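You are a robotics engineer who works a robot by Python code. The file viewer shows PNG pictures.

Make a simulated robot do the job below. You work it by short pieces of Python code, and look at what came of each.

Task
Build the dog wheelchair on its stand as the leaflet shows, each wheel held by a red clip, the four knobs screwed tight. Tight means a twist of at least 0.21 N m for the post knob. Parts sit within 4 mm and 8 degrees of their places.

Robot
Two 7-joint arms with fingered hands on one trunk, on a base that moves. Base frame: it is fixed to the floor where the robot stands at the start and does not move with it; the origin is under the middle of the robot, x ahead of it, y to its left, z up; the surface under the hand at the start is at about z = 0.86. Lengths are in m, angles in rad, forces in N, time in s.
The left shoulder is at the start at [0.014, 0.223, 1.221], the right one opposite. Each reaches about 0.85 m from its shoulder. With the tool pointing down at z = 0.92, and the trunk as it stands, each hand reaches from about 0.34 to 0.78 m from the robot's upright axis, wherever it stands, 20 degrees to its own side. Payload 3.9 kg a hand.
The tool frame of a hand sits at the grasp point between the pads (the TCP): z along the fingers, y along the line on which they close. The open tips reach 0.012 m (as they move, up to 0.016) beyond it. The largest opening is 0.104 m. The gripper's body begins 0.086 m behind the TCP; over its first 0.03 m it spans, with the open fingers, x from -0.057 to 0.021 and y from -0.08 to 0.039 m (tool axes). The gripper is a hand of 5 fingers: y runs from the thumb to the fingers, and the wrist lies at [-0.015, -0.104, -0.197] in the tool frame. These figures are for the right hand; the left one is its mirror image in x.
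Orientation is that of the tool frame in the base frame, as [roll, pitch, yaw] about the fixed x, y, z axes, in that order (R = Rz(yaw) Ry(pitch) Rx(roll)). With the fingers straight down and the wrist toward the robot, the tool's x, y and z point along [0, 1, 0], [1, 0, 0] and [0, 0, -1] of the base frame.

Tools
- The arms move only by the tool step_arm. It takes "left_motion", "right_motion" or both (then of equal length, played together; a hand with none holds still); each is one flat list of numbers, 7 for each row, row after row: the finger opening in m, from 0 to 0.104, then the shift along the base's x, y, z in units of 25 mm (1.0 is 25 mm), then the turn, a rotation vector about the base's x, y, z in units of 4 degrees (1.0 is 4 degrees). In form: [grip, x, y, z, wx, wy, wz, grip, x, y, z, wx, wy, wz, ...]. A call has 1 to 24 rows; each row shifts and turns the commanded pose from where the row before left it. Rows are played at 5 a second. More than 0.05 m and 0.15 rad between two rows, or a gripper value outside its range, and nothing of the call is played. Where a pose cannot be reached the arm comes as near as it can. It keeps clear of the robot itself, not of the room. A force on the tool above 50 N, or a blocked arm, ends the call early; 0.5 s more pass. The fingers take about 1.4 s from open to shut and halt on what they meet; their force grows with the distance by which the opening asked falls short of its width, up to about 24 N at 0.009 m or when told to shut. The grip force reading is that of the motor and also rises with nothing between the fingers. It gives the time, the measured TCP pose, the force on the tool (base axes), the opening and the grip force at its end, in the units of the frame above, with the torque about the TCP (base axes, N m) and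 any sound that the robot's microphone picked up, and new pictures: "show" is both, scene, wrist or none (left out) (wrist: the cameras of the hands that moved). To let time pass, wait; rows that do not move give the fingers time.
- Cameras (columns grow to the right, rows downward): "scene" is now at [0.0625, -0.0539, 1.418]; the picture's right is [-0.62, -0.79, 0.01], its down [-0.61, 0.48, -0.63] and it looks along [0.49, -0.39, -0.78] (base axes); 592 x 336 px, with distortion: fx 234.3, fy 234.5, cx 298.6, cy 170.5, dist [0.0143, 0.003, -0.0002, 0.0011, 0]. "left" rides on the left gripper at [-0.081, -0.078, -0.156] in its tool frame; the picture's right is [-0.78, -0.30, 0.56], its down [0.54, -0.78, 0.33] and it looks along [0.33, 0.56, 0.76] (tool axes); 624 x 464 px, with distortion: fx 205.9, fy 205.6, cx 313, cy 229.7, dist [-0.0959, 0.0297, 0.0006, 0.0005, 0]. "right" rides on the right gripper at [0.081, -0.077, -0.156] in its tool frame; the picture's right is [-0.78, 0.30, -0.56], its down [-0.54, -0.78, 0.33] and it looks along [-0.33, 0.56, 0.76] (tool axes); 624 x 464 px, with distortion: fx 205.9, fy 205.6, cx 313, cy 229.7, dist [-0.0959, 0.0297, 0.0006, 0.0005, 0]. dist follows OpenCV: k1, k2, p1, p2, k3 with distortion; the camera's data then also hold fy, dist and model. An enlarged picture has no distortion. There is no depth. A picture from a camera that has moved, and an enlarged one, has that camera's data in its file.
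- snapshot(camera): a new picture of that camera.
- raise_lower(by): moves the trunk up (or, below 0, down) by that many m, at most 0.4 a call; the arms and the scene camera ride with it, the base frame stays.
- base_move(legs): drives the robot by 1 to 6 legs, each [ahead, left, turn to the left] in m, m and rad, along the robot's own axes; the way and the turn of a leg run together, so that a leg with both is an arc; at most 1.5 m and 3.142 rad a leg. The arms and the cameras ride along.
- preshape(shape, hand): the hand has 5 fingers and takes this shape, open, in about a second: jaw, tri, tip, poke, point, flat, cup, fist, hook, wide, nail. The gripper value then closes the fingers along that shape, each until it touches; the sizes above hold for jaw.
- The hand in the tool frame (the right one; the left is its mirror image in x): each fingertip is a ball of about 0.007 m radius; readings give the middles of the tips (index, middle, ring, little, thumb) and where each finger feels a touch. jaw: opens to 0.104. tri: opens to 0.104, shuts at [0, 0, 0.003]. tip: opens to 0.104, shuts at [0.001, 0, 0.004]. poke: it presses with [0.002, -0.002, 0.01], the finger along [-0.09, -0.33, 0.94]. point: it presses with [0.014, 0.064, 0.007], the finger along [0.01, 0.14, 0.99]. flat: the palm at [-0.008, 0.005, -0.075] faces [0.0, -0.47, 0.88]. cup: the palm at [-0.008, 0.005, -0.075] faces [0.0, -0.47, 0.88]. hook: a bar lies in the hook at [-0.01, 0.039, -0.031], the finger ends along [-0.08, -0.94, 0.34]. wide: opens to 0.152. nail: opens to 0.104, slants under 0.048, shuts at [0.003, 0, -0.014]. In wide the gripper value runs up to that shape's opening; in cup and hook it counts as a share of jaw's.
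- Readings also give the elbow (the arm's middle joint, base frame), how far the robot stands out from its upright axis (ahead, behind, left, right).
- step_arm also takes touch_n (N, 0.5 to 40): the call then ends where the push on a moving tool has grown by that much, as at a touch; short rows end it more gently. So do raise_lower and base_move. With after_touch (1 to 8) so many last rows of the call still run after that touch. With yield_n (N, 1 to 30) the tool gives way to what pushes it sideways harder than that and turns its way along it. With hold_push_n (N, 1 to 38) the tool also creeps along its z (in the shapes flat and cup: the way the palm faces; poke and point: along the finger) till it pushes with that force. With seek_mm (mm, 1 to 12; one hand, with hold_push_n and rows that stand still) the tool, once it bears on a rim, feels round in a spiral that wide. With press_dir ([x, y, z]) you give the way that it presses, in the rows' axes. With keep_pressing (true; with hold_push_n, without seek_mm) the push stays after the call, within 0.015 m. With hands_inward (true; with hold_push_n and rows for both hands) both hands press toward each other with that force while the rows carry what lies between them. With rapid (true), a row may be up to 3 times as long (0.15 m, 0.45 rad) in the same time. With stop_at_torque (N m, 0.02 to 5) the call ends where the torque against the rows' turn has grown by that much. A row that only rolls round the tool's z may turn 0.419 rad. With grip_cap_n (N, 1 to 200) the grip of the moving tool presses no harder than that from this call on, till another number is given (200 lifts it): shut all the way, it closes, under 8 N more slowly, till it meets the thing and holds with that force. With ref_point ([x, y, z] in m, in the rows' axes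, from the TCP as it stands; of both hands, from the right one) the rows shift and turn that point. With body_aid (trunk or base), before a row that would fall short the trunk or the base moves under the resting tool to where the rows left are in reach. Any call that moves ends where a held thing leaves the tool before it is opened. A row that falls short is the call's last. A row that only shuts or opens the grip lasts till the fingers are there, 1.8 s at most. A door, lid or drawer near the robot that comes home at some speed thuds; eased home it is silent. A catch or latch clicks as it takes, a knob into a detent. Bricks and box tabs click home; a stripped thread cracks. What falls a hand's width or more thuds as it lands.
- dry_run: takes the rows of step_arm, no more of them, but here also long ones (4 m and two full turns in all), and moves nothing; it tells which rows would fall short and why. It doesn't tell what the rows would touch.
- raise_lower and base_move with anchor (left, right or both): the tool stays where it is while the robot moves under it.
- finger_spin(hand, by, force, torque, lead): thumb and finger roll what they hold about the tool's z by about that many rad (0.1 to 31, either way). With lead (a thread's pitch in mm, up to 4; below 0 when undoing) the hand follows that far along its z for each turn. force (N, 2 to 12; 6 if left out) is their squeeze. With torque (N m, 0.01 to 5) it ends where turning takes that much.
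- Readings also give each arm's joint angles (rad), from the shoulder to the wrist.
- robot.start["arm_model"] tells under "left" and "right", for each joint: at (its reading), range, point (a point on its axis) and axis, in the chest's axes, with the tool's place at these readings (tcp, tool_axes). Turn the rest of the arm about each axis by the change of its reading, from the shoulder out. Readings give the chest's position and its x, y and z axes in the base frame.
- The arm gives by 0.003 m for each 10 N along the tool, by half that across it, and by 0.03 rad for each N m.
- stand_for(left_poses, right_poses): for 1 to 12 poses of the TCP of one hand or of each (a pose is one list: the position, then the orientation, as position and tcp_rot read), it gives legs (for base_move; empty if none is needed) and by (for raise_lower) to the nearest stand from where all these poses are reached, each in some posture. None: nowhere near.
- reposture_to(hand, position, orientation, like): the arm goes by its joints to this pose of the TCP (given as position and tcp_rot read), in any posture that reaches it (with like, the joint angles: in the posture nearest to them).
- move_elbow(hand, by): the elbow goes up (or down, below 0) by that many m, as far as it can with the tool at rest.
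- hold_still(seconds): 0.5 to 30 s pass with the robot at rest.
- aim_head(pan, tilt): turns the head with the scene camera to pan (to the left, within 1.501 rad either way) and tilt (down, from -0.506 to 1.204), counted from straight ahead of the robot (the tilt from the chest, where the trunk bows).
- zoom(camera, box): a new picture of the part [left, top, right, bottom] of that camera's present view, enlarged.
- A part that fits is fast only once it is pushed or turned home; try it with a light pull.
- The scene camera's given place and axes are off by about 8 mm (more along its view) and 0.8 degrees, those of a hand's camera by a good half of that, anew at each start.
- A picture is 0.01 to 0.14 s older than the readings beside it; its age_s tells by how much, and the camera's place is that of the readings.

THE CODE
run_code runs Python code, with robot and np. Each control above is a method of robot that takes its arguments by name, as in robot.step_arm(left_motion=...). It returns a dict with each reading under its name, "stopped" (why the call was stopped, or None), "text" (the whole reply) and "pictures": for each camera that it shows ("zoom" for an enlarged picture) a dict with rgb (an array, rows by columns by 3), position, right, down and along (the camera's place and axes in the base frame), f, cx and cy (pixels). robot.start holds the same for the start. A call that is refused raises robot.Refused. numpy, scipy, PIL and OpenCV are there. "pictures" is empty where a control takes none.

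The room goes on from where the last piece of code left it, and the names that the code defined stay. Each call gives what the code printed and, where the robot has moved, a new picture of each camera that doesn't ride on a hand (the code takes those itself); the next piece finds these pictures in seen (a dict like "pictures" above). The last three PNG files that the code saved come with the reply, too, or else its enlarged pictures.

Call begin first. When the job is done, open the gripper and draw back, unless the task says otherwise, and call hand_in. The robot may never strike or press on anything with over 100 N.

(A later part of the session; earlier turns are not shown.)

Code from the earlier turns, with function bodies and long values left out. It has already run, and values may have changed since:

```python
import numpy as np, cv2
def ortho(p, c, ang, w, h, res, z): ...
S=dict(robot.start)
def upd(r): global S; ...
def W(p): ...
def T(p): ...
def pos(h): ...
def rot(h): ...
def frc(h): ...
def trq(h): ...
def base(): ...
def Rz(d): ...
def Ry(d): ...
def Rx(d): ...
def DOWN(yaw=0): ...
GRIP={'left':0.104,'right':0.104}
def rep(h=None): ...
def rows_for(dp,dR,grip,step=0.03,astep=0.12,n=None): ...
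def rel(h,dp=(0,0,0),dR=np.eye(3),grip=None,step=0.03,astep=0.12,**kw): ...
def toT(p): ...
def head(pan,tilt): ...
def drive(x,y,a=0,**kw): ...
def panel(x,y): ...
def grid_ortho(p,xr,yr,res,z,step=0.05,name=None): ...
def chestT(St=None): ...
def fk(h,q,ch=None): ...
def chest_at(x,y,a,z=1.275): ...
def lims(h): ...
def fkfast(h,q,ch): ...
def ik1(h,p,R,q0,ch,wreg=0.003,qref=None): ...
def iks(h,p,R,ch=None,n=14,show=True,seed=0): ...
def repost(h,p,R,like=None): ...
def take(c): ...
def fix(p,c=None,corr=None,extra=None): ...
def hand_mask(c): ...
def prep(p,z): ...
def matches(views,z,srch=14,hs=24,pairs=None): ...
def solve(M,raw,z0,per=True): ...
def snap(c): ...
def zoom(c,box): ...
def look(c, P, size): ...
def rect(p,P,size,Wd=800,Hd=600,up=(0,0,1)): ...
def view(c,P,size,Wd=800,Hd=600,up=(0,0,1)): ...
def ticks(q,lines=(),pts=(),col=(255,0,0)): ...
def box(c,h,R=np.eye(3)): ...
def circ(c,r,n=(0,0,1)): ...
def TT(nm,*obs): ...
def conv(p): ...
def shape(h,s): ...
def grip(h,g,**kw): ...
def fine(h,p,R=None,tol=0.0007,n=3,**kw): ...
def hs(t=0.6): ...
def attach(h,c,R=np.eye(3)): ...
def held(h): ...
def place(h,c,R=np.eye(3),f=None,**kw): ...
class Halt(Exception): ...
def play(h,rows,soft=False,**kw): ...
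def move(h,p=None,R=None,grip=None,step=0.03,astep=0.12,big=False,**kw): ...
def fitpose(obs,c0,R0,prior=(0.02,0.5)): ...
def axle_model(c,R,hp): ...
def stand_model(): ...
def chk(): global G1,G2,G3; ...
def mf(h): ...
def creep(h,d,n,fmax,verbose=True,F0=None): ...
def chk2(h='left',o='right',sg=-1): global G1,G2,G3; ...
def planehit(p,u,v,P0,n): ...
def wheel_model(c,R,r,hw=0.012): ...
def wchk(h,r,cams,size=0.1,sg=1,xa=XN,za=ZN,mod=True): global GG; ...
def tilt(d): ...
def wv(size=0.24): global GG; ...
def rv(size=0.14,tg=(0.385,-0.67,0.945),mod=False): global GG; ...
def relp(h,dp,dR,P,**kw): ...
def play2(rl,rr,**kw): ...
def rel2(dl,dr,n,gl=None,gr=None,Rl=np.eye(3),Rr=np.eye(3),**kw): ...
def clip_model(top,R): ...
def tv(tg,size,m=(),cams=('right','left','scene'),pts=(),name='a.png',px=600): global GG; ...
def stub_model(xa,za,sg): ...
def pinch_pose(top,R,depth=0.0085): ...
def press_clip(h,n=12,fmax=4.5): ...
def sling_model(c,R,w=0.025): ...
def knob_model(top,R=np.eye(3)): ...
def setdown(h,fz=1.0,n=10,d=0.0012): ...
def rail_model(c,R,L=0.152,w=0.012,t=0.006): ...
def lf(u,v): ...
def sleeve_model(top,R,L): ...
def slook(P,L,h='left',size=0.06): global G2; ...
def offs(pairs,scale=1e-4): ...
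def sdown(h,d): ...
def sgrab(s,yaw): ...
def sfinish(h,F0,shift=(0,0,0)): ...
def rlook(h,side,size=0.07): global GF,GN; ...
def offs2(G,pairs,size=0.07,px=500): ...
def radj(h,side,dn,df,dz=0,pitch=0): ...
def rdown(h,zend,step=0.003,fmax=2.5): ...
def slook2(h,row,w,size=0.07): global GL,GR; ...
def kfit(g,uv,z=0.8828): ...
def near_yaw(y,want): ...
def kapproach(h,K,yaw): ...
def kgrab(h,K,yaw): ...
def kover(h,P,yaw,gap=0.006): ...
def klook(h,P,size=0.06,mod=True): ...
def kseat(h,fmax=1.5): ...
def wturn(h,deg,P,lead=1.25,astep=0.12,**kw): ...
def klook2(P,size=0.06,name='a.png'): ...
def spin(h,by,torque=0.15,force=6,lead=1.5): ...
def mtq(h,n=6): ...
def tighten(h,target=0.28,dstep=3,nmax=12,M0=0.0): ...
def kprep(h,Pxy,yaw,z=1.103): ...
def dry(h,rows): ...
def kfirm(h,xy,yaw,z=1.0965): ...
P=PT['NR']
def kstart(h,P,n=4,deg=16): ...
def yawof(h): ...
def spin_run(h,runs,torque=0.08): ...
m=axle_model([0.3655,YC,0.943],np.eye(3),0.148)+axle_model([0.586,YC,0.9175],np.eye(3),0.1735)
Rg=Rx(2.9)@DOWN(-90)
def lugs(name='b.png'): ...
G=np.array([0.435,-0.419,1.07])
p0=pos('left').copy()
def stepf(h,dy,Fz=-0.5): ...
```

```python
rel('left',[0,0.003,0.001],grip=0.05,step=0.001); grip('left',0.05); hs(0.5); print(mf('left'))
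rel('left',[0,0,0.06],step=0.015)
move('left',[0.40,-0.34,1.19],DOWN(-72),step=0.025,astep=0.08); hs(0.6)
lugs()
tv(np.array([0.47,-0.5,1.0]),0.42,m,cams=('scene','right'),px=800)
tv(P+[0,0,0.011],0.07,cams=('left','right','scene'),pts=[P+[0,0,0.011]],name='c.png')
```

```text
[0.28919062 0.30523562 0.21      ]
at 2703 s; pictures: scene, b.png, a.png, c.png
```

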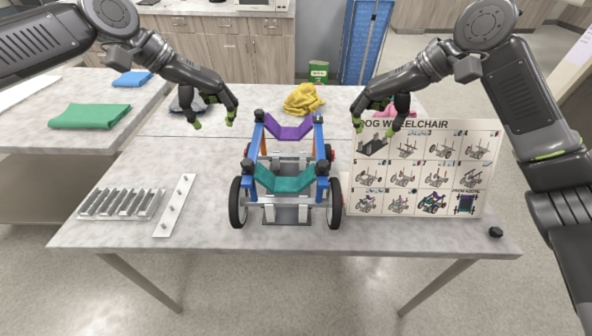

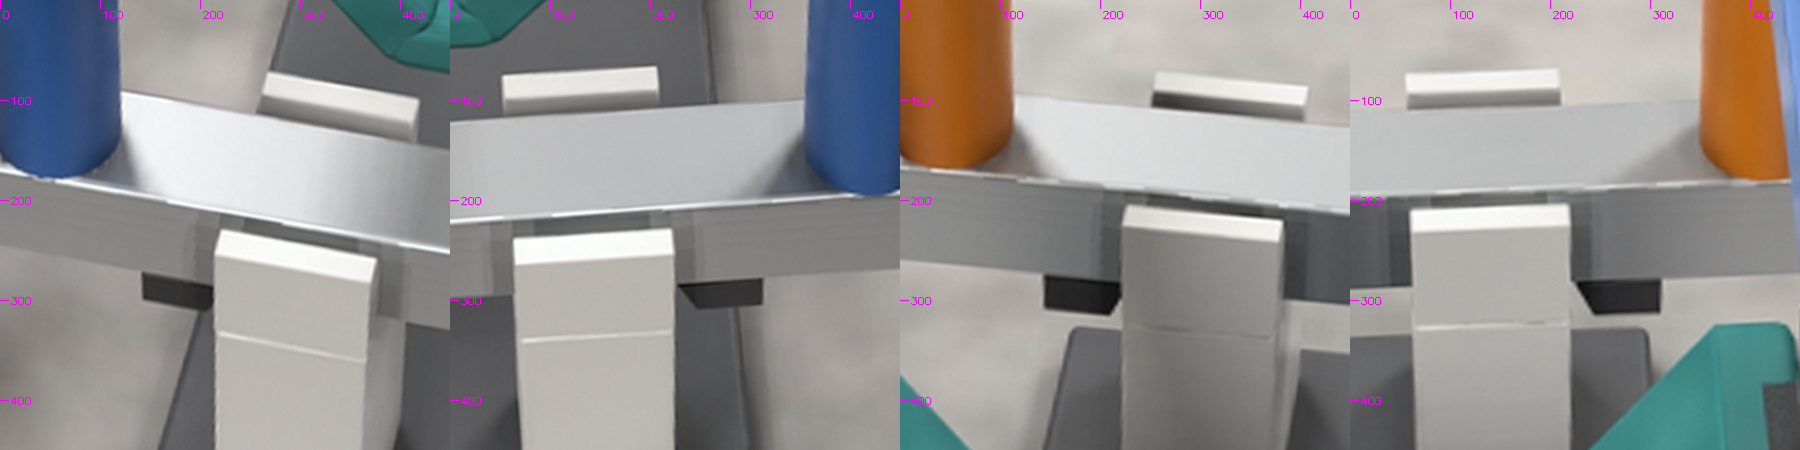

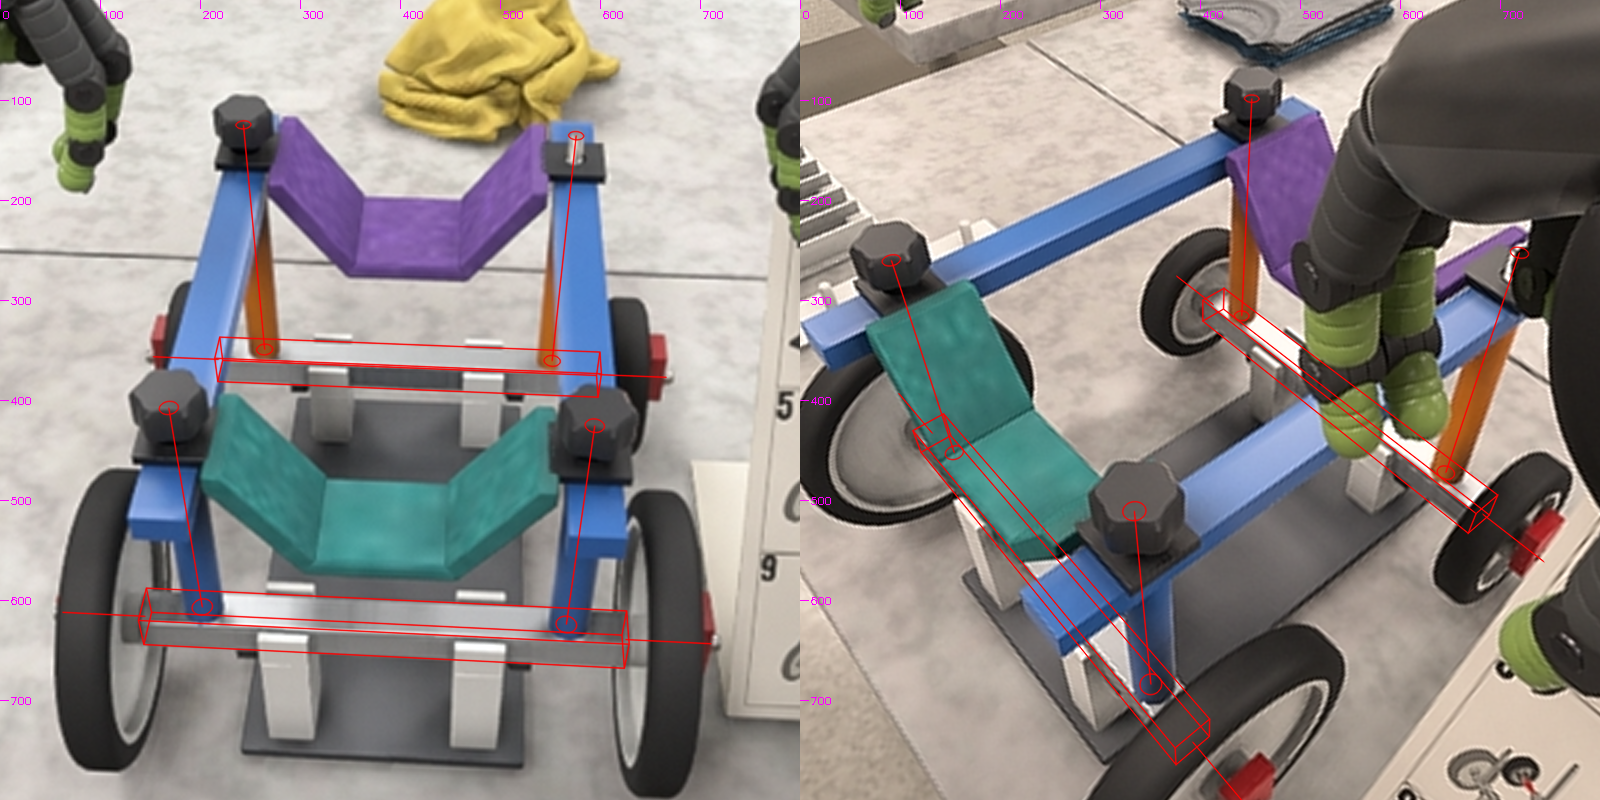

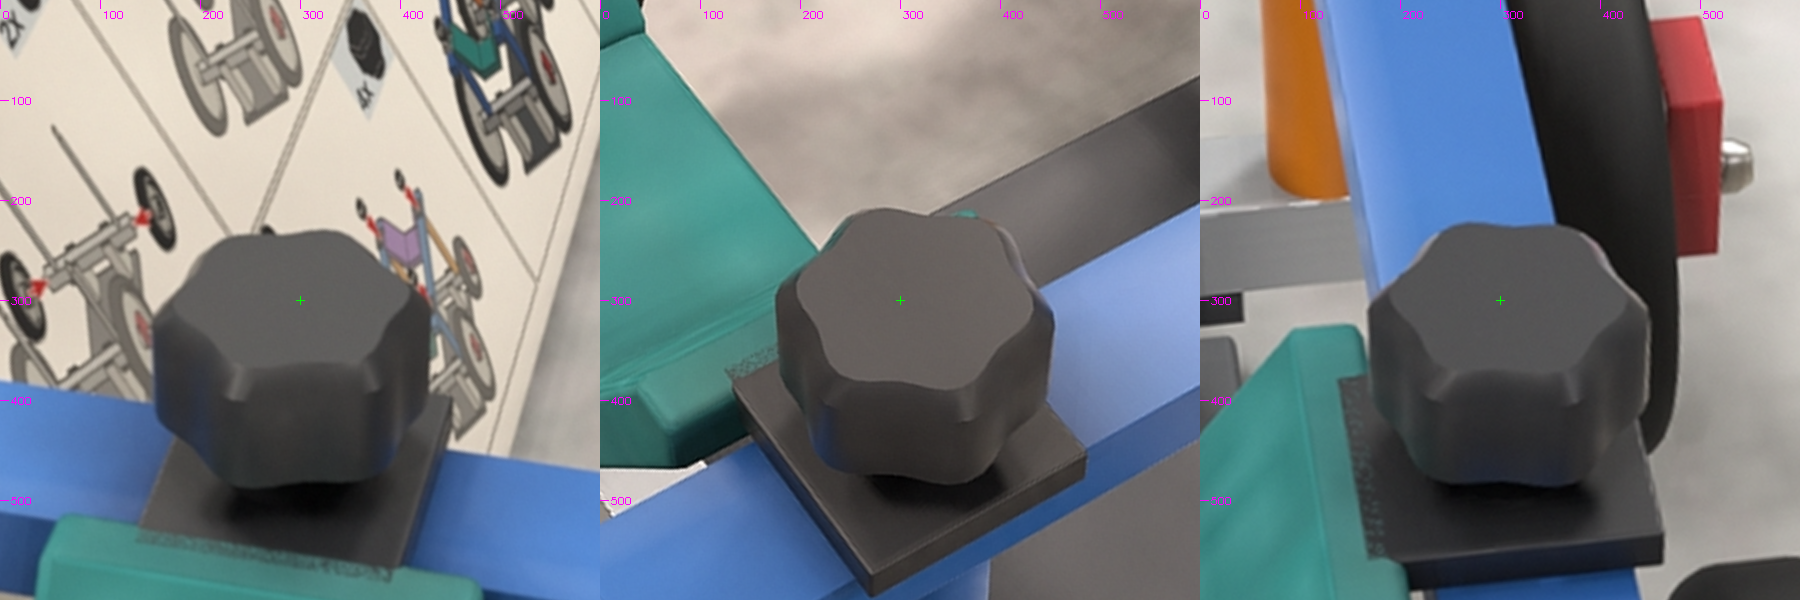

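```python
c,y=kfit(GG[1],[(280,211),(385,222),(432,305),(362,388),(235,374),(198,285)],z=1.102)
c2,y2=kfit(GG[2],[(258,225),(372,229),(424,300),(370,371),(245,369),(192,293)],z=1.102)
yk=near_yaw((y+y2)/2,-20); print(yk)
def tighten(h,target=0.28,dstep=4,nmax=12):
    peak=0
    for i in range(nmax):
        F=mf(h)
        dp=np.clip(np.r_[F[:2]*0.0002,0],-0.0006,0.0006); dp[2]=-1.5e-3*dstep/360+np.clip(F[2]*0.0001,-0.0003,0.0003)
        r=play(h,rows_for(dp,Rz(-dstep),GRIP[h],n=1)+[[GRIP[h],0,0,0,0,0,0]]*3)
        heard=r.get('heard','')
        M,sd,F=mtq(h,5)
        print('yaw',round(yawof(h),1),'Mz',round(M[2],3),'sd',sd[2].round(3),'F',F.round(1),'gap',S[h+'_finger_gap'],heard,np.round([t[:2] for t in S.get(h+'_touch',[]) if t],3).tolist())
        peak=max(peak,M[2])
        if M[2]>target or heard: break
        if M[2]<peak-0.06 or np.linalg.norm(F[:2])>3.3: print('slip guard'); break
drive(-0.11,-0.655)
move('left',[P[0],P[1],1.15],DOWN(yk),step=0.025,astep=0.08); grip('left',0.046); head(0.1,0.8); hs(0.6); rep(); print(S['left_joint angles'])
tv(P+[0,0,0.011],0.07,cams=('left','right','scene'),pts=[P+[0,0,0.011]])
```

```text
centre [ 0.3673 -0.5882  1.102 ] flat yaw -11.1 r [0.0134 0.0138 0.0136 0.014  0.0144 0.0138]
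centre [ 0.3658 -0.5889  1.102 ] flat yaw -10.5 r [0.0138 0.0138 0.0133 0.0141 0.0141 0.0138]
-10.813472949626709
base [-0.113 -0.656 -0.006] None
left p [ 0.3658 -0.5885  1.1526] y [ 0.983 -0.186 -0.001] z [-0.001 -0.002 -1.   ] F [-0.5 -0.4  0. ] M [-0.01 -0.    0.03] gap 0.0461 gf 0.1 el [ 0.17 -0.27  1.4 ]
right p [ 0.3805 -0.8136  1.1926] y [0.342 0.94  0.002] z [ 0.001  0.001 -1.   ] F [-0.4 -0.1 -0.5] M [-0.03 -0.02  0.02] gap 0.0458 gf 0.2 el [ 0.17 -1.05  1.2 ]
{'left_mean force': [0.15, -0.19, 0.01], 'right_mean force': [0.46, 0.21, 0.32]}
[2.035, 0.56, -1.894, 1.943, 1.283, -1.134, 1.307]
at 2711 s; pictures: scene, a.png
```

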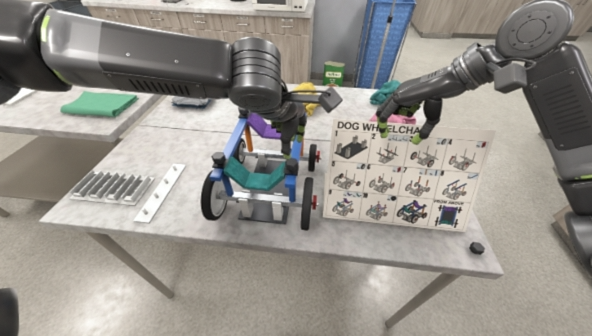

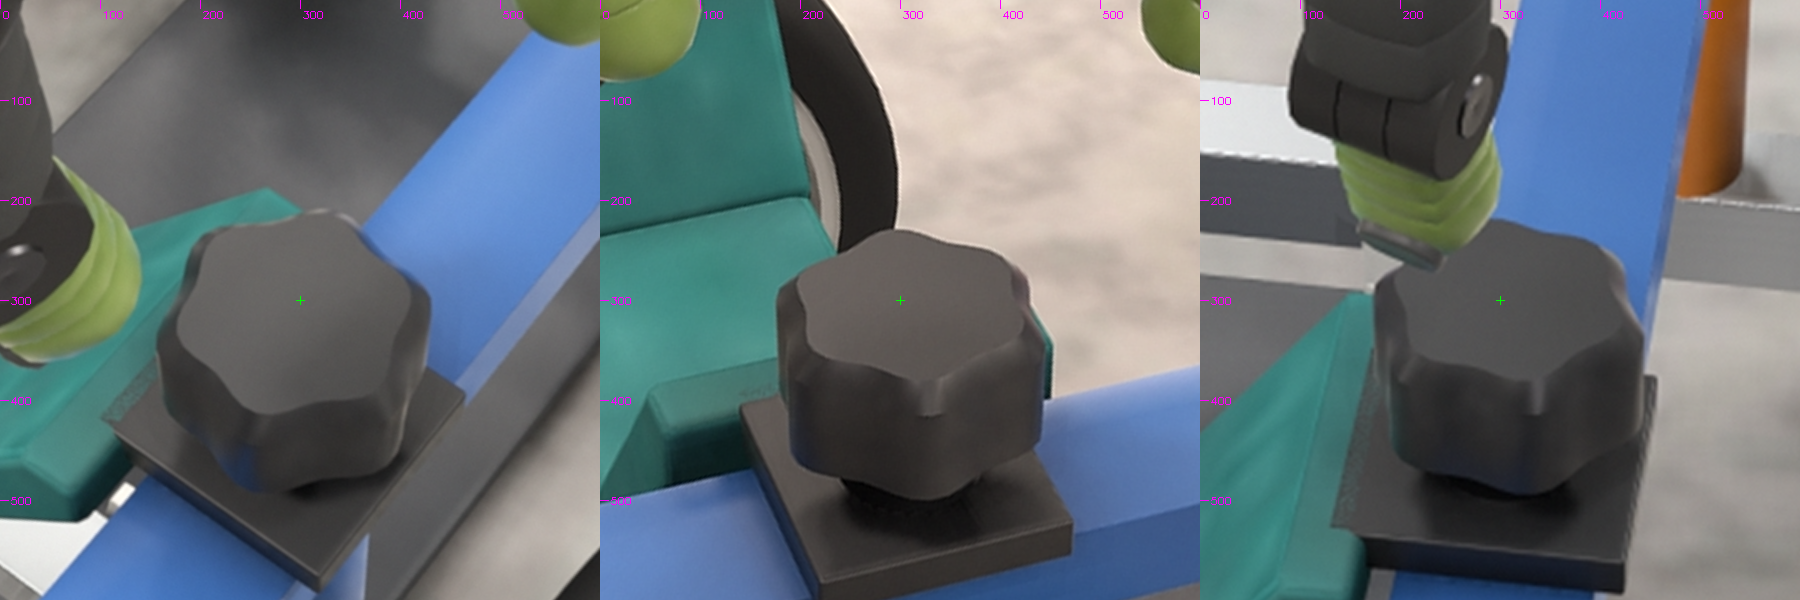

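```python
kfirm('left',(0.3653,-0.5878),yk)
tighten('left',0.275,4,9)
klook2(P)
```

```text
M0 [-0.004  0.006 -0.023]
[-0.7 -0.2  0.2]
left p [ 0.3658 -0.5858  1.0967] y [ 0.981 -0.193 -0.003] z [-0.003 -0.001 -1.   ] F [-0.   0.6  0.2] M [ 0.01  0.   -0.01] gap 0.0223 gf 17.0 el [ 0.17 -0.27  1.38]
{'left_mean force': [0.23, 0.43, 0.17], 'left_touch': [[-0.0079, 0.0153, 0.0039], [0.007, 0.0143, 0.004], None, None, [-0.0007, -0.0149, 0.0032]], 'right_mean force': [0.26, -0.15, -0.11]}
yaw -14.9 Mz 0.034 sd 0.014 F [1.2 1.7 0.1] gap 0.0223  [[-0.008, 0.015], [0.007, 0.014], [-0.001, -0.015]]
yaw -18.6 Mz 0.124 sd 0.014 F [ 1.4  2.5 -0. ] gap 0.0222  [[-0.008, 0.017], [0.007, 0.014], [-0.001, -0.014]]
yaw -22.4 Mz 0.186 sd 0.026 F [ 1.4  1.8 -0.4] gap 0.022  [[-0.007, 0.015], [0.008, 0.012], [-0.0, -0.015]]
yaw -26.5 Mz 0.222 sd 0.022 F [-0.6  0.9  0.1] gap 0.0213  [[-0.007, 0.017], [0.007, 0.014], [0.0, -0.014]]
yaw -30.6 Mz 0.212 sd 0.007 F [ 0.2 -0.1 -0.3] gap 0.0224  [[-0.006, 0.016], [0.007, 0.014], [-0.0, -0.016]]
yaw -34.5 Mz 0.224 sd 0.019 F [-0.7 -0.1  0. ] gap 0.0217  [[-0.006, 0.016], [0.008, 0.014], [0.002, -0.015]]
yaw -39.1 Mz -0.08 sd 0.07 F [ 5.3  2.1 -1.3] gap 0.0209  [[-0.006, 0.016], [0.005, 0.012], [0.001, -0.013]]
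slip guard
at 2747 s; pictures: scene, a.png
```

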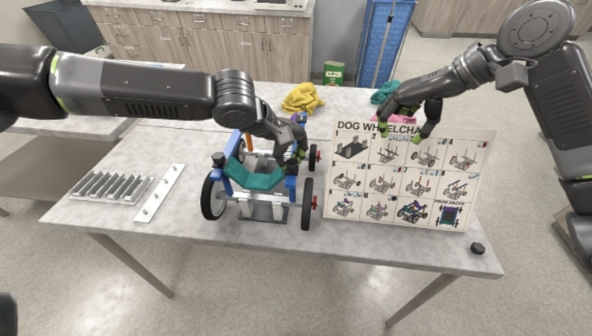

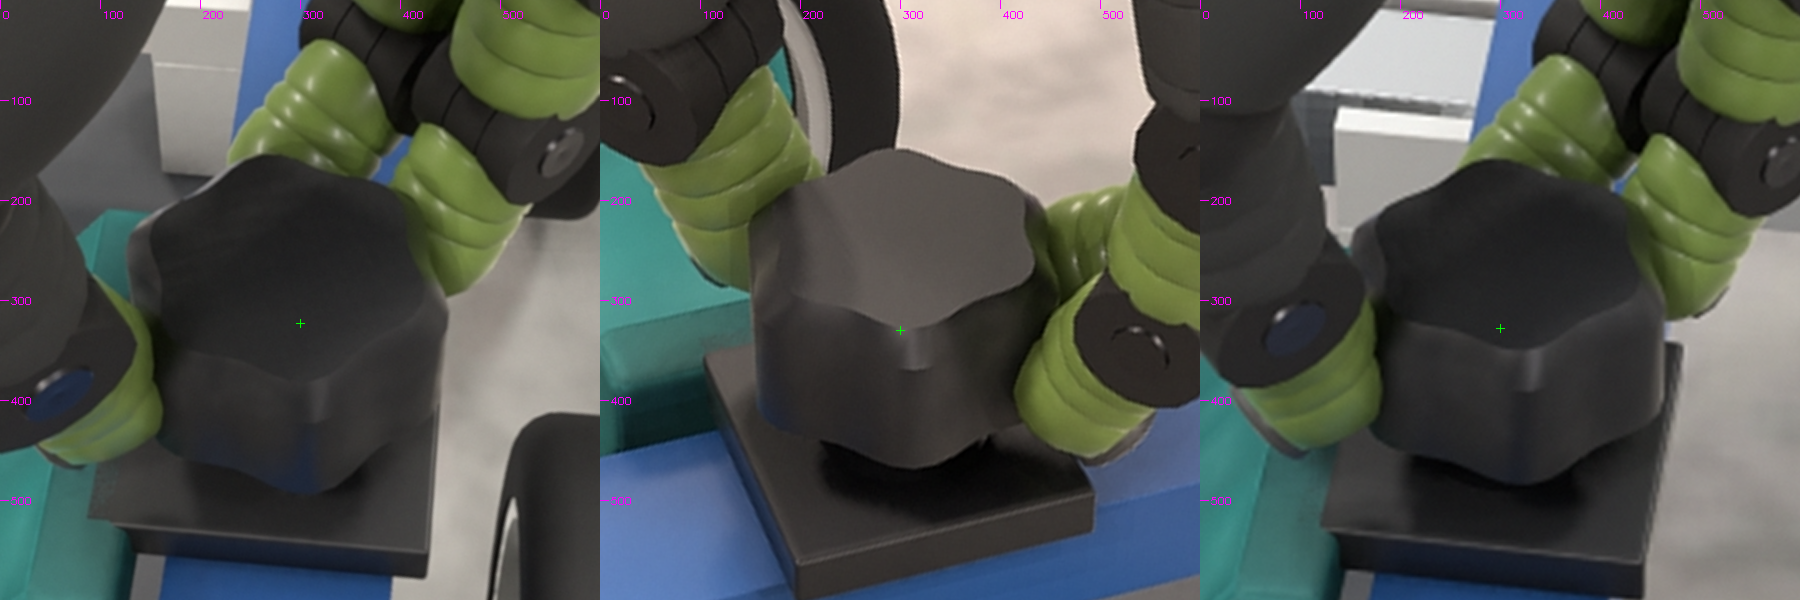

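```python
print(S['left_grasp_force'],S['left_finger_gap'])
grip('left',0.046); hs(0.5); print(mf('left')); rel('left',[0,0,0.045],step=0.015)
move('left',[P[0],P[1],1.145],DOWN(-15),astep=0.08); hs(0.6)
tv(P+[0,0,0.011],0.07,cams=('left','right','scene'),pts=[P+[0,0,0.011]]); lugs()
```

```text
24.0 0.0209
[ 0.10639662 -0.30195986 -0.3       ]
at 2754 s; pictures: scene, a.png, b.png
```

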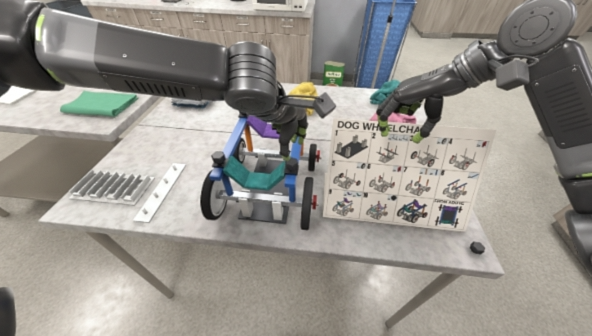

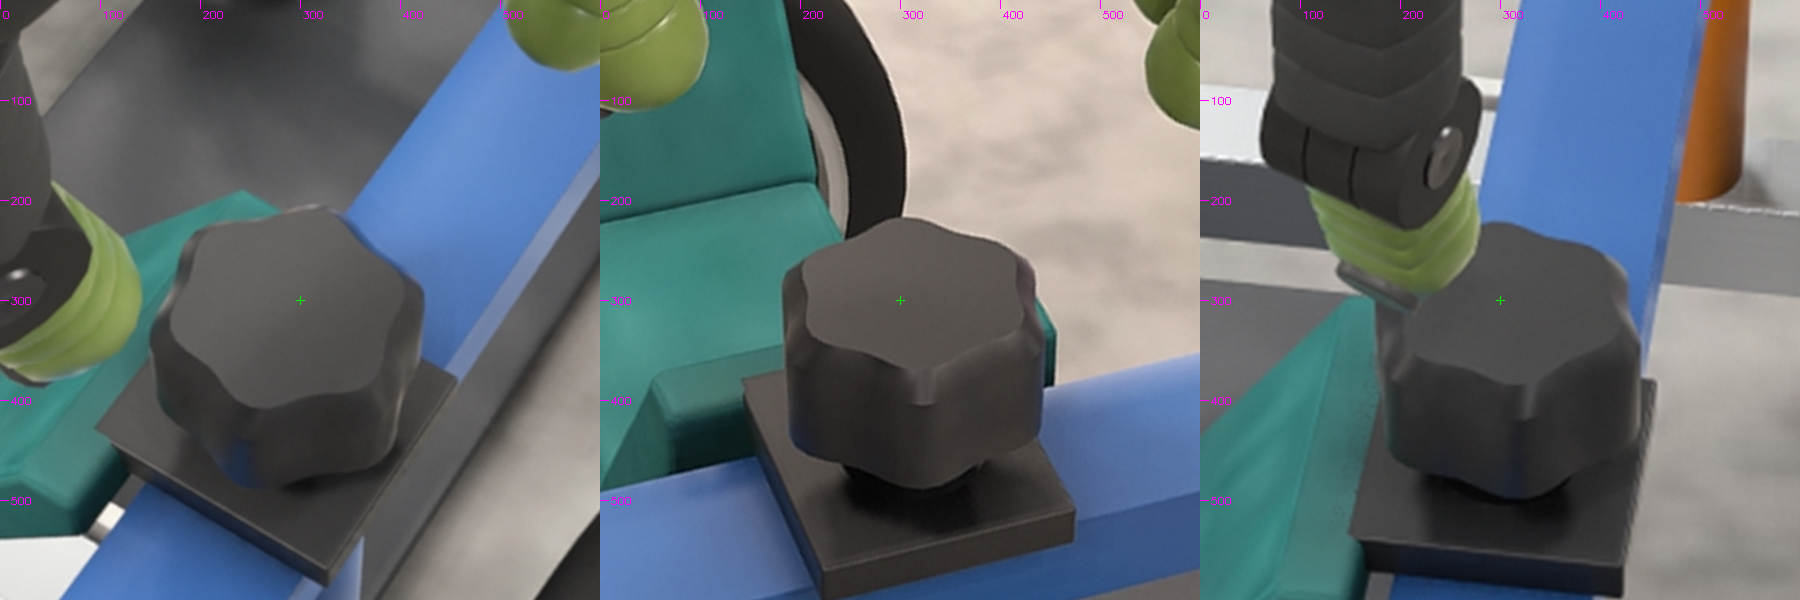

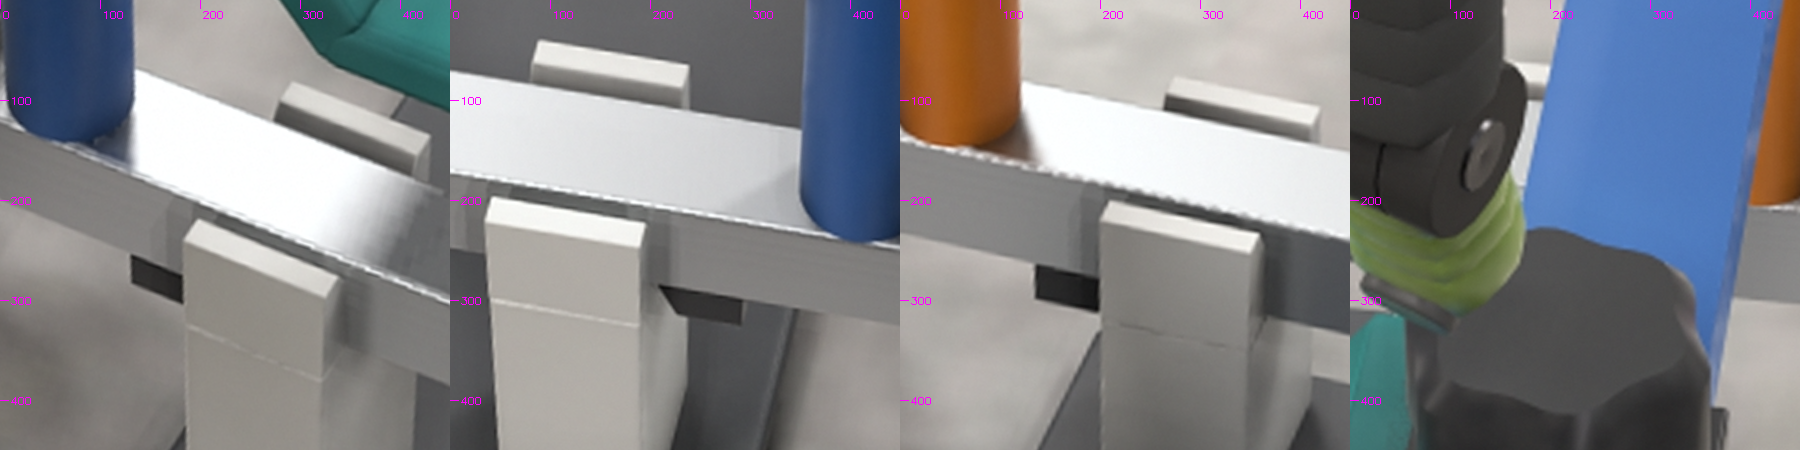

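```python
c,y=kfit(GG[0],[(322,210),(403,290),(368,390),(252,405),(169,325),(206,226)],z=1.102)
c2,y2=kfit(GG[1],[(305,220),(410,252),(420,325),(325,367),(210,337),(204,263)],z=1.102)
yk=near_yaw((y+y2)/2,-20); print(yk)
shape('left','tip'); grip('left',0.046,grip_cap_n=8)
def kfirm2(h,xy,yaw,z=1.0955):
    move(h,[xy[0],xy[1],1.13],DOWN(yaw),astep=0.1)
    fine(h,np.array([xy[0],xy[1],z]),DOWN(yaw),step=0.012)
    M0=mtq(h,6)[0]; print('M0',M0.round(3))
    for g,cap in((0.02,5),(0.015,10),(0.012,16),(0.008,24)):
        grip(h,g,grip_cap_n=cap); hs(0.6); F=mf(h); print(cap,pos(h).round(4),F.round(1),S[h+'_finger_gap'],S[h+'_grasp_force'],S.get(h+'_touch'))
        if np.linalg.norm(F[:2])>3.5: print('side force'); return False
        rel(h,np.clip(F*0.0002,-0.001,0.001))
    hs(0.6); rep(h); return True
ok=kfirm2('left',(0.3656,-0.5865),yk)
klook2(P)
```

```text
centre [ 0.364  -0.5868  1.102 ] flat yaw -16.5 r [0.014  0.0138 0.0145 0.0136 0.0138 0.0147]
centre [ 0.3673 -0.587   1.102 ] flat yaw -14.4 r [0.0137 0.0139 0.0137 0.0132 0.0142 0.0139]
-15.429973359445984
M0 [ 0.003 -0.011 -0.01 ]
5 [ 0.3651 -0.5865  1.0947] [-0.5  0.6  0. ] 0.0308 3.4 [[-0.0014, 0.0146, 0.0045], None, None, None, [-0.0008, -0.0158, 0.0031]]
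10 [ 0.3658 -0.5848  1.0957] [-0.7  0.8  0.5] 0.0259 10.2 [[-0.0006, 0.016, 0.0036], None, None, None, [-0.0011, -0.0159, 0.003]]
16 [ 0.3642 -0.5851  1.0941] [2.  1.7 0. ] 0.0258 16.0 [[-0.0007, 0.016, 0.003], None, None, None, [-0.0015, -0.0156, 0.003]]
24 [ 0.3652 -0.5838  1.094 ] [1.7 1.9 0.4] 0.0236 24.2 [[-0.0003, 0.0159, 0.0041], None, None, None, [-0.0005, -0.0135, 0.0032]]
left p [ 0.3654 -0.5838  1.094 ] y [ 0.964 -0.267  0.003] z [ 0.002 -0.001 -1.   ] F [0.4 1.  0.1] M [-0.01 -0.01 -0.01] gap 0.0236 gf 24.0 el [ 0.17 -0.27  1.38]
{'left_mean force': [0.88, 1.32, -0.11], 'left_touch': [[-0.001, 0.0161, 0.0041], None, None, None, [-0.0013, -0.0136, 0.0033]], 'right_mean force': [-0.13, 0.1, 0.09]}
at 2771 s; pictures: scene, a.png
```

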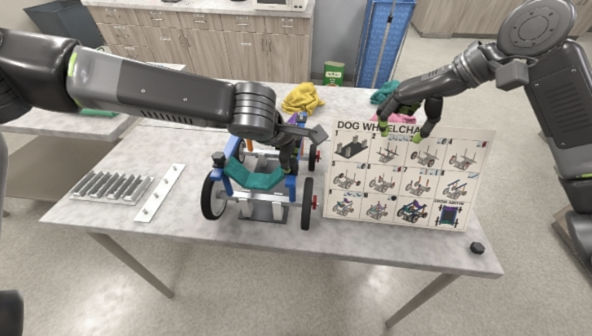

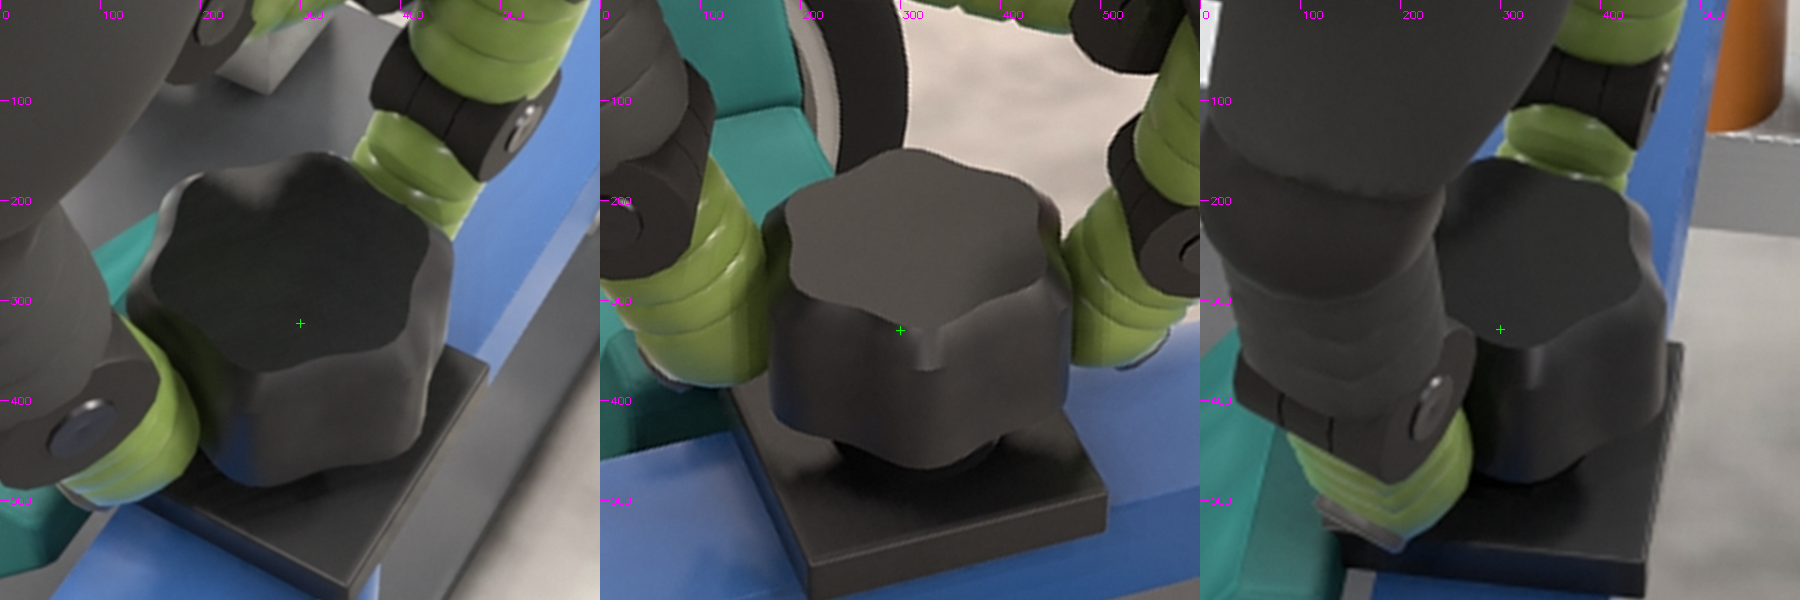

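```python
tighten('left',0.275,3,7)
klook2(P)
```

```text
yaw -18.3 Mz 0.104 sd 0.023 F [1.  1.  0.4] gap 0.0236  [[-0.003, 0.017], [-0.002, -0.014]]
yaw -21.2 Mz 0.134 sd 0.014 F [ 1.4  2.7 -0.1] gap 0.0234  [[-0.002, 0.016], [-0.0, -0.014]]
yaw -24.1 Mz 0.198 sd 0.012 F [ 1.5  3.1 -0. ] gap 0.0234  [[-0.0, 0.016], [-0.0, -0.014]]
slip guard
at 2781 s; pictures: scene, a.png
```

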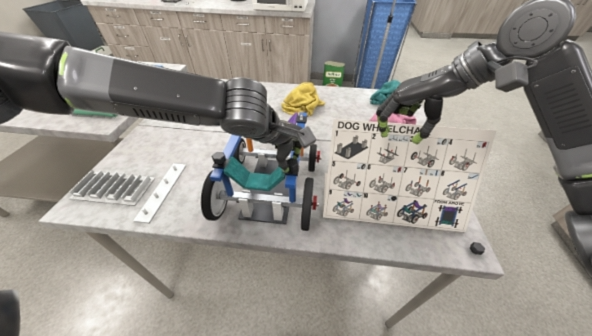

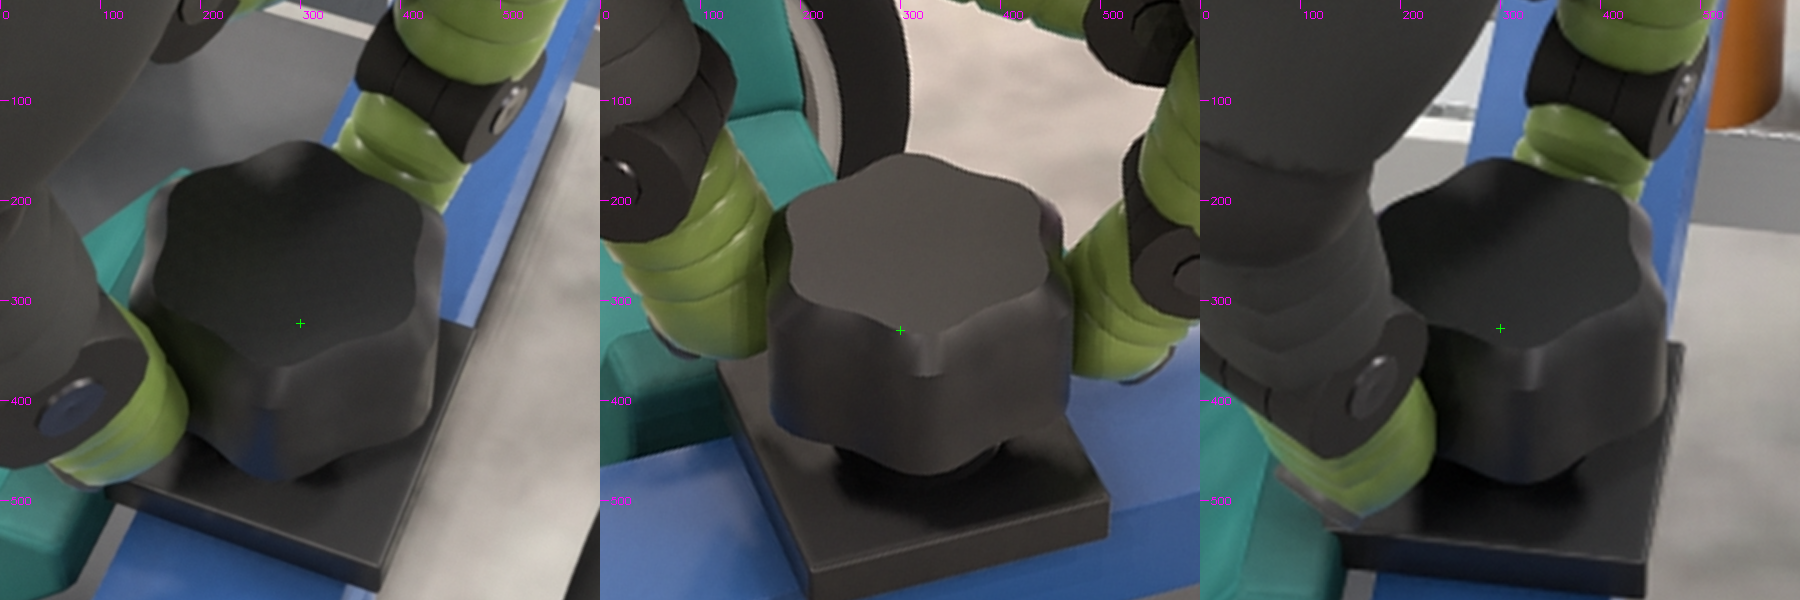

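```python
rel('left',[0.0003,0.0008,0]); print(mtq('left',4))
tighten('left',0.28,3,6)
klook2(P)
```

```text
(array([-0.00261343, -0.0278284 ,  0.1875    ]), array([0.01348245, 0.00787233, 0.00829156]), array([ 1.71490194,  2.07025786, -0.1275    ]))
yaw -27.0 Mz 0.224 sd 0.016 F [ 2.3  1.7 -0.1] gap 0.0236  [[-0.001, 0.016], [-0.001, -0.014]]
yaw -30.2 Mz -0.024 sd 0.031 F [14.6  5.4  1.4] gap 0.0104  [[-0.003, 0.009], [0.002, -0.007]]
slip guard
at 2790 s; pictures: scene, a.png
```

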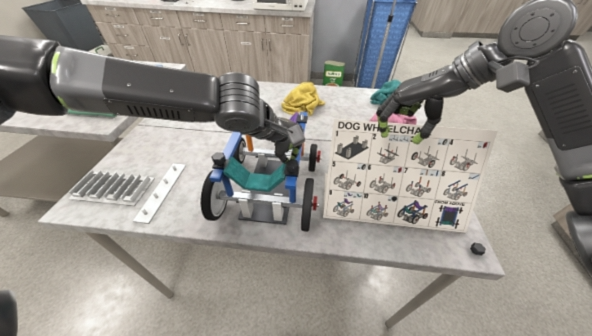

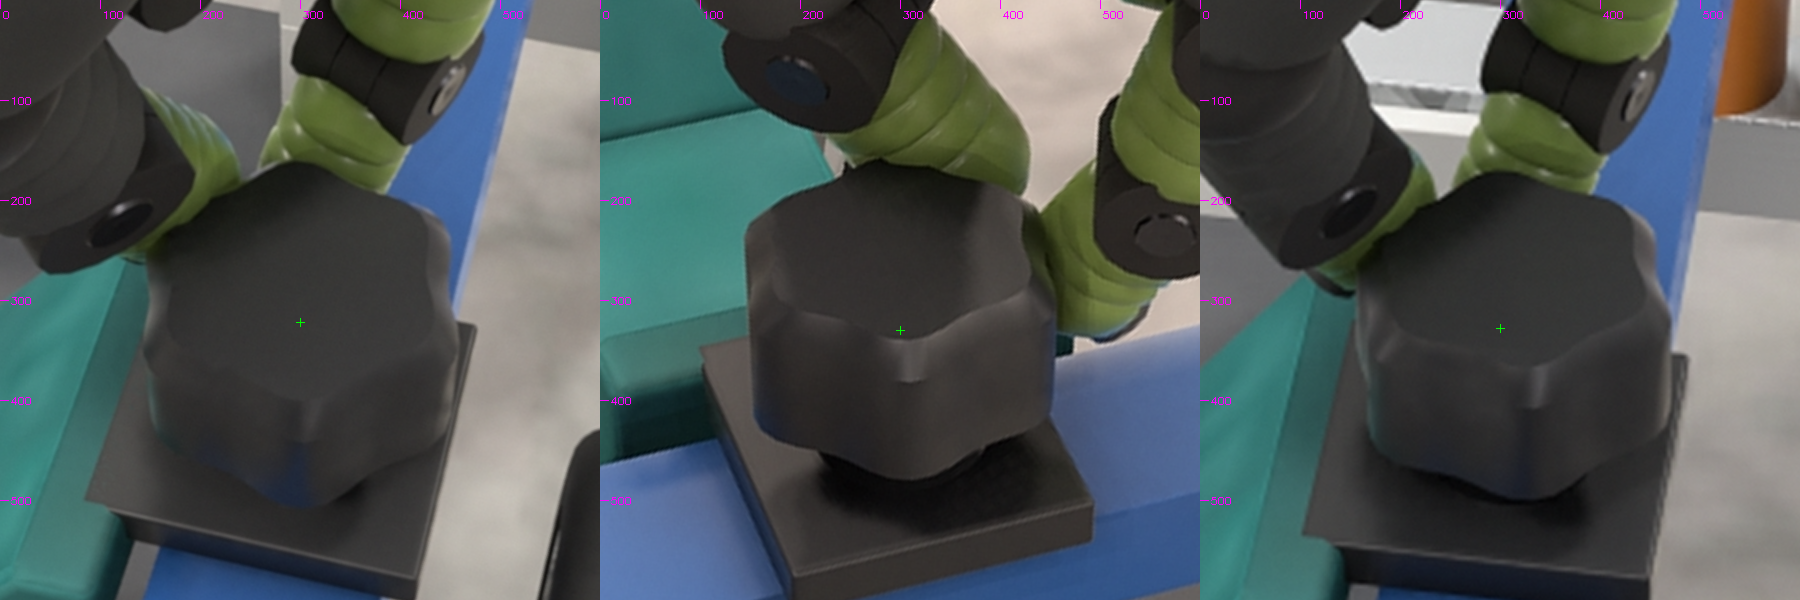

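```python
print(pos('left').round(4))
for i in range(8):
    F=mf('left'); n=np.linalg.norm(F[:2])
    if n<1: break
    r=play('left',rows_for(np.r_[F[:2]/n*0.002,0.0003],np.eye(3),GRIP['left'],n=1)+[[GRIP['left'],0,0,0,0,0,0]]*3,soft=True)
    hs(0.5); print(pos('left').round(4),mf('left').round(1),S['left_finger_gap'],r['stopped'])
rel('left',[0.002,0.002,0.045],step=0.01,touch_n=3); grip('left',0.046)
move('left',[P[0],P[1],1.145],DOWN(-15),astep=0.08); hs(0.6)
tv(P+[0,0,0.011],0.07,cams=('left','right','scene'),pts=[P+[0,0,0.011]]); lugs()
```

```text
[ 0.3726 -0.5798  1.0961]
[ 0.3739 -0.5784  1.0974] [11.8  5.   1.4] 0.0104 None
[ 0.3736 -0.5772  1.0984] [11.4  3.5  0.2] 0.0103 None
[ 0.3767 -0.5785  1.0971] [9.6 3.7 0.1] 0.0103 None
[ 0.3772 -0.5771  1.097 ] [7.8 3.7 0.7] 0.0103 None
[ 0.3778 -0.5765  1.0967] [ 6.5  3.7 -0.2] 0.0103 None
[ 0.3786 -0.5757  1.0986] [4.  2.6 1.4] 0.0079 None
[ 0.3825 -0.5738  1.0984] [3.2 2.6 0.2] 0.0087 stopped in row 3 (left hand): the held thing left the tool; the commanded pose is now the measured one
[ 0.3807 -0.5727  1.1008] [ 2.6  3.4 -1.5] 0.008 None
at 2808 s; pictures: scene, a.png, b.png
```

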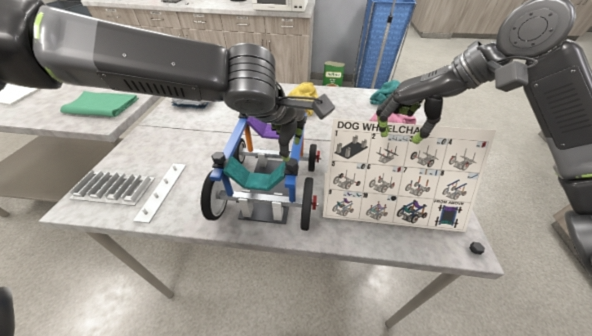

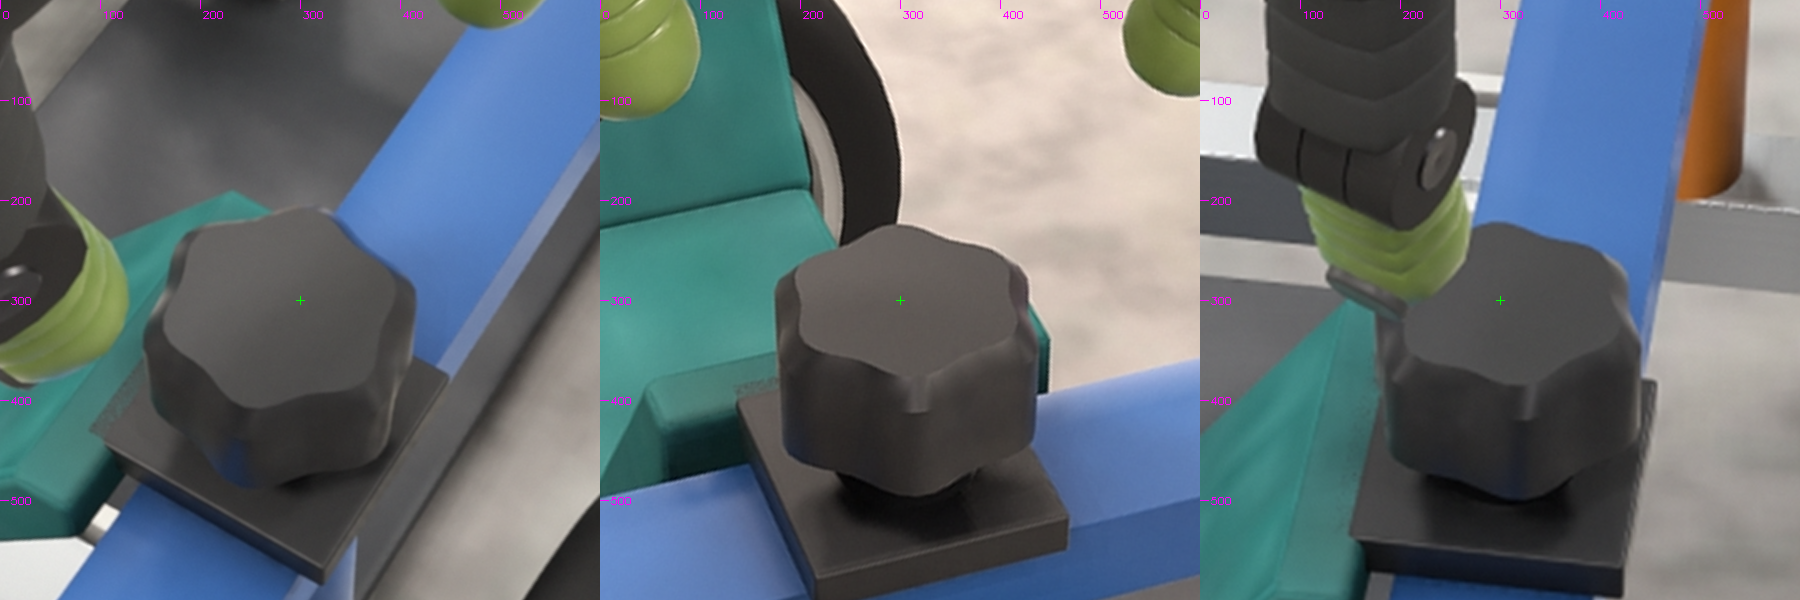

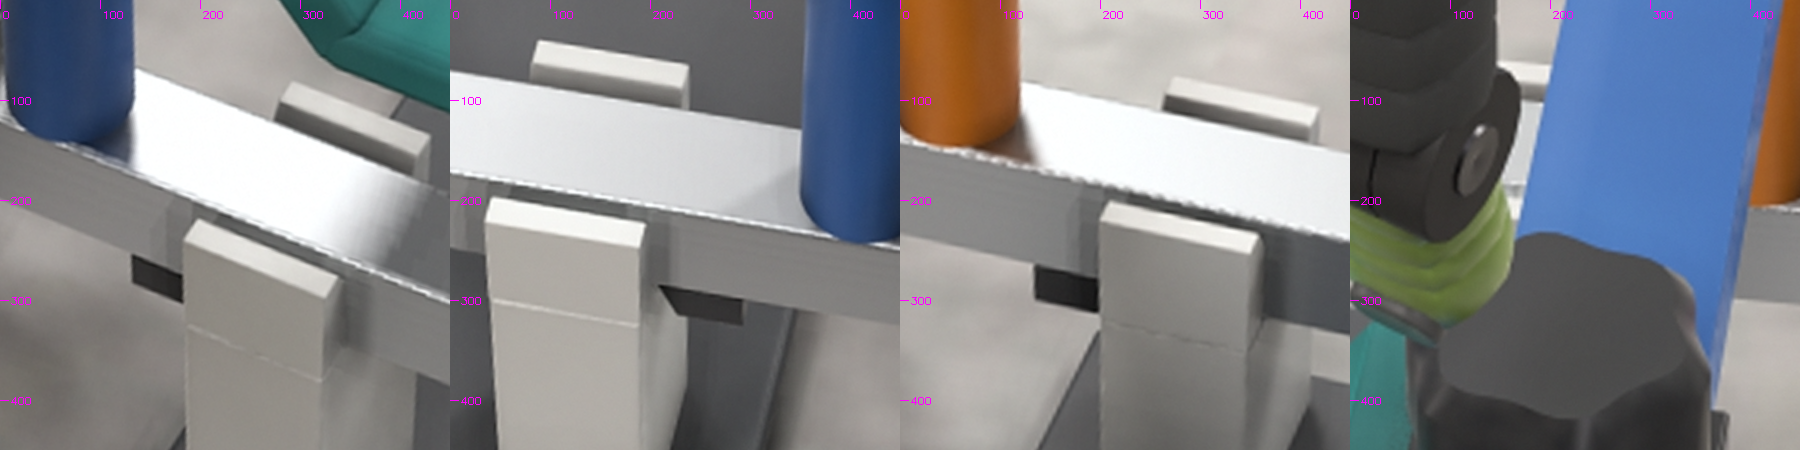

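```python
shape('left','tri'); grip('left',0.046,grip_cap_n=8)
yk=-74
move('left',[0.3658,-0.587,1.145],DOWN(yk),astep=0.08)
fine('left',np.array([0.3658,-0.587,1.0955]),DOWN(yk),step=0.012); hs(0.6)
print(mtq('left',5)[0].round(3), S['left_joint angles'])
for g,cap in((0.018,6),(0.012,16)):
    grip('left',g,grip_cap_n=cap); hs(0.8); F=mf('left'); print(cap,pos('left').round(4),F.round(1),S['left_finger_gap'],S['left_grasp_force'],S.get('left_touch'))
    rel('left',np.clip(F*0.0002,-0.001,0.001))
grip('left',0.008,grip_cap_n=24); hs(1.5); rep('left')
klook2(P)
```

```text
[-0.003 -0.01   0.002] [1.737, 0.681, -1.756, 1.686, 1.925, -0.867, -0.394]
6 [ 0.3651 -0.5861  1.0952] [ 0.6 -1.5 -0.2] 0.0279 6.1 [[-0.0065, 0.0148, 0.0047], [0.0069, 0.0146, 0.0032], None, None, [-0.0002, -0.0146, 0.0018]]
16 [ 0.3653 -0.5864  1.0956] [-0.  -0.1 -0.7] 0.0255 15.5 [[-0.0078, 0.0146, 0.0043], [0.0071, 0.0152, 0.0047], None, None, [0.0002, -0.0151, 0.0027]]
left p [ 0.3654 -0.5864  1.0964] y [ 0.276 -0.961 -0.001] z [-0.002  0.    -1.   ] F [ 1.9 -0.4  0. ] M [ 0.    0.   -0.03] gap 0.0222 gf 17.0 el [ 0.17 -0.24  1.32]
{'left_mean force': [0.64, -0.89, 0.07], 'left_touch': [[-0.0083, 0.0151, 0.0044], [0.0078, 0.0154, 0.0038], None, None, [0.0, -0.0145, 0.0033]], 'right_mean force': [0.02, -0.17, -0.04]}
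at 2827 s; pictures: scene, a.png
```

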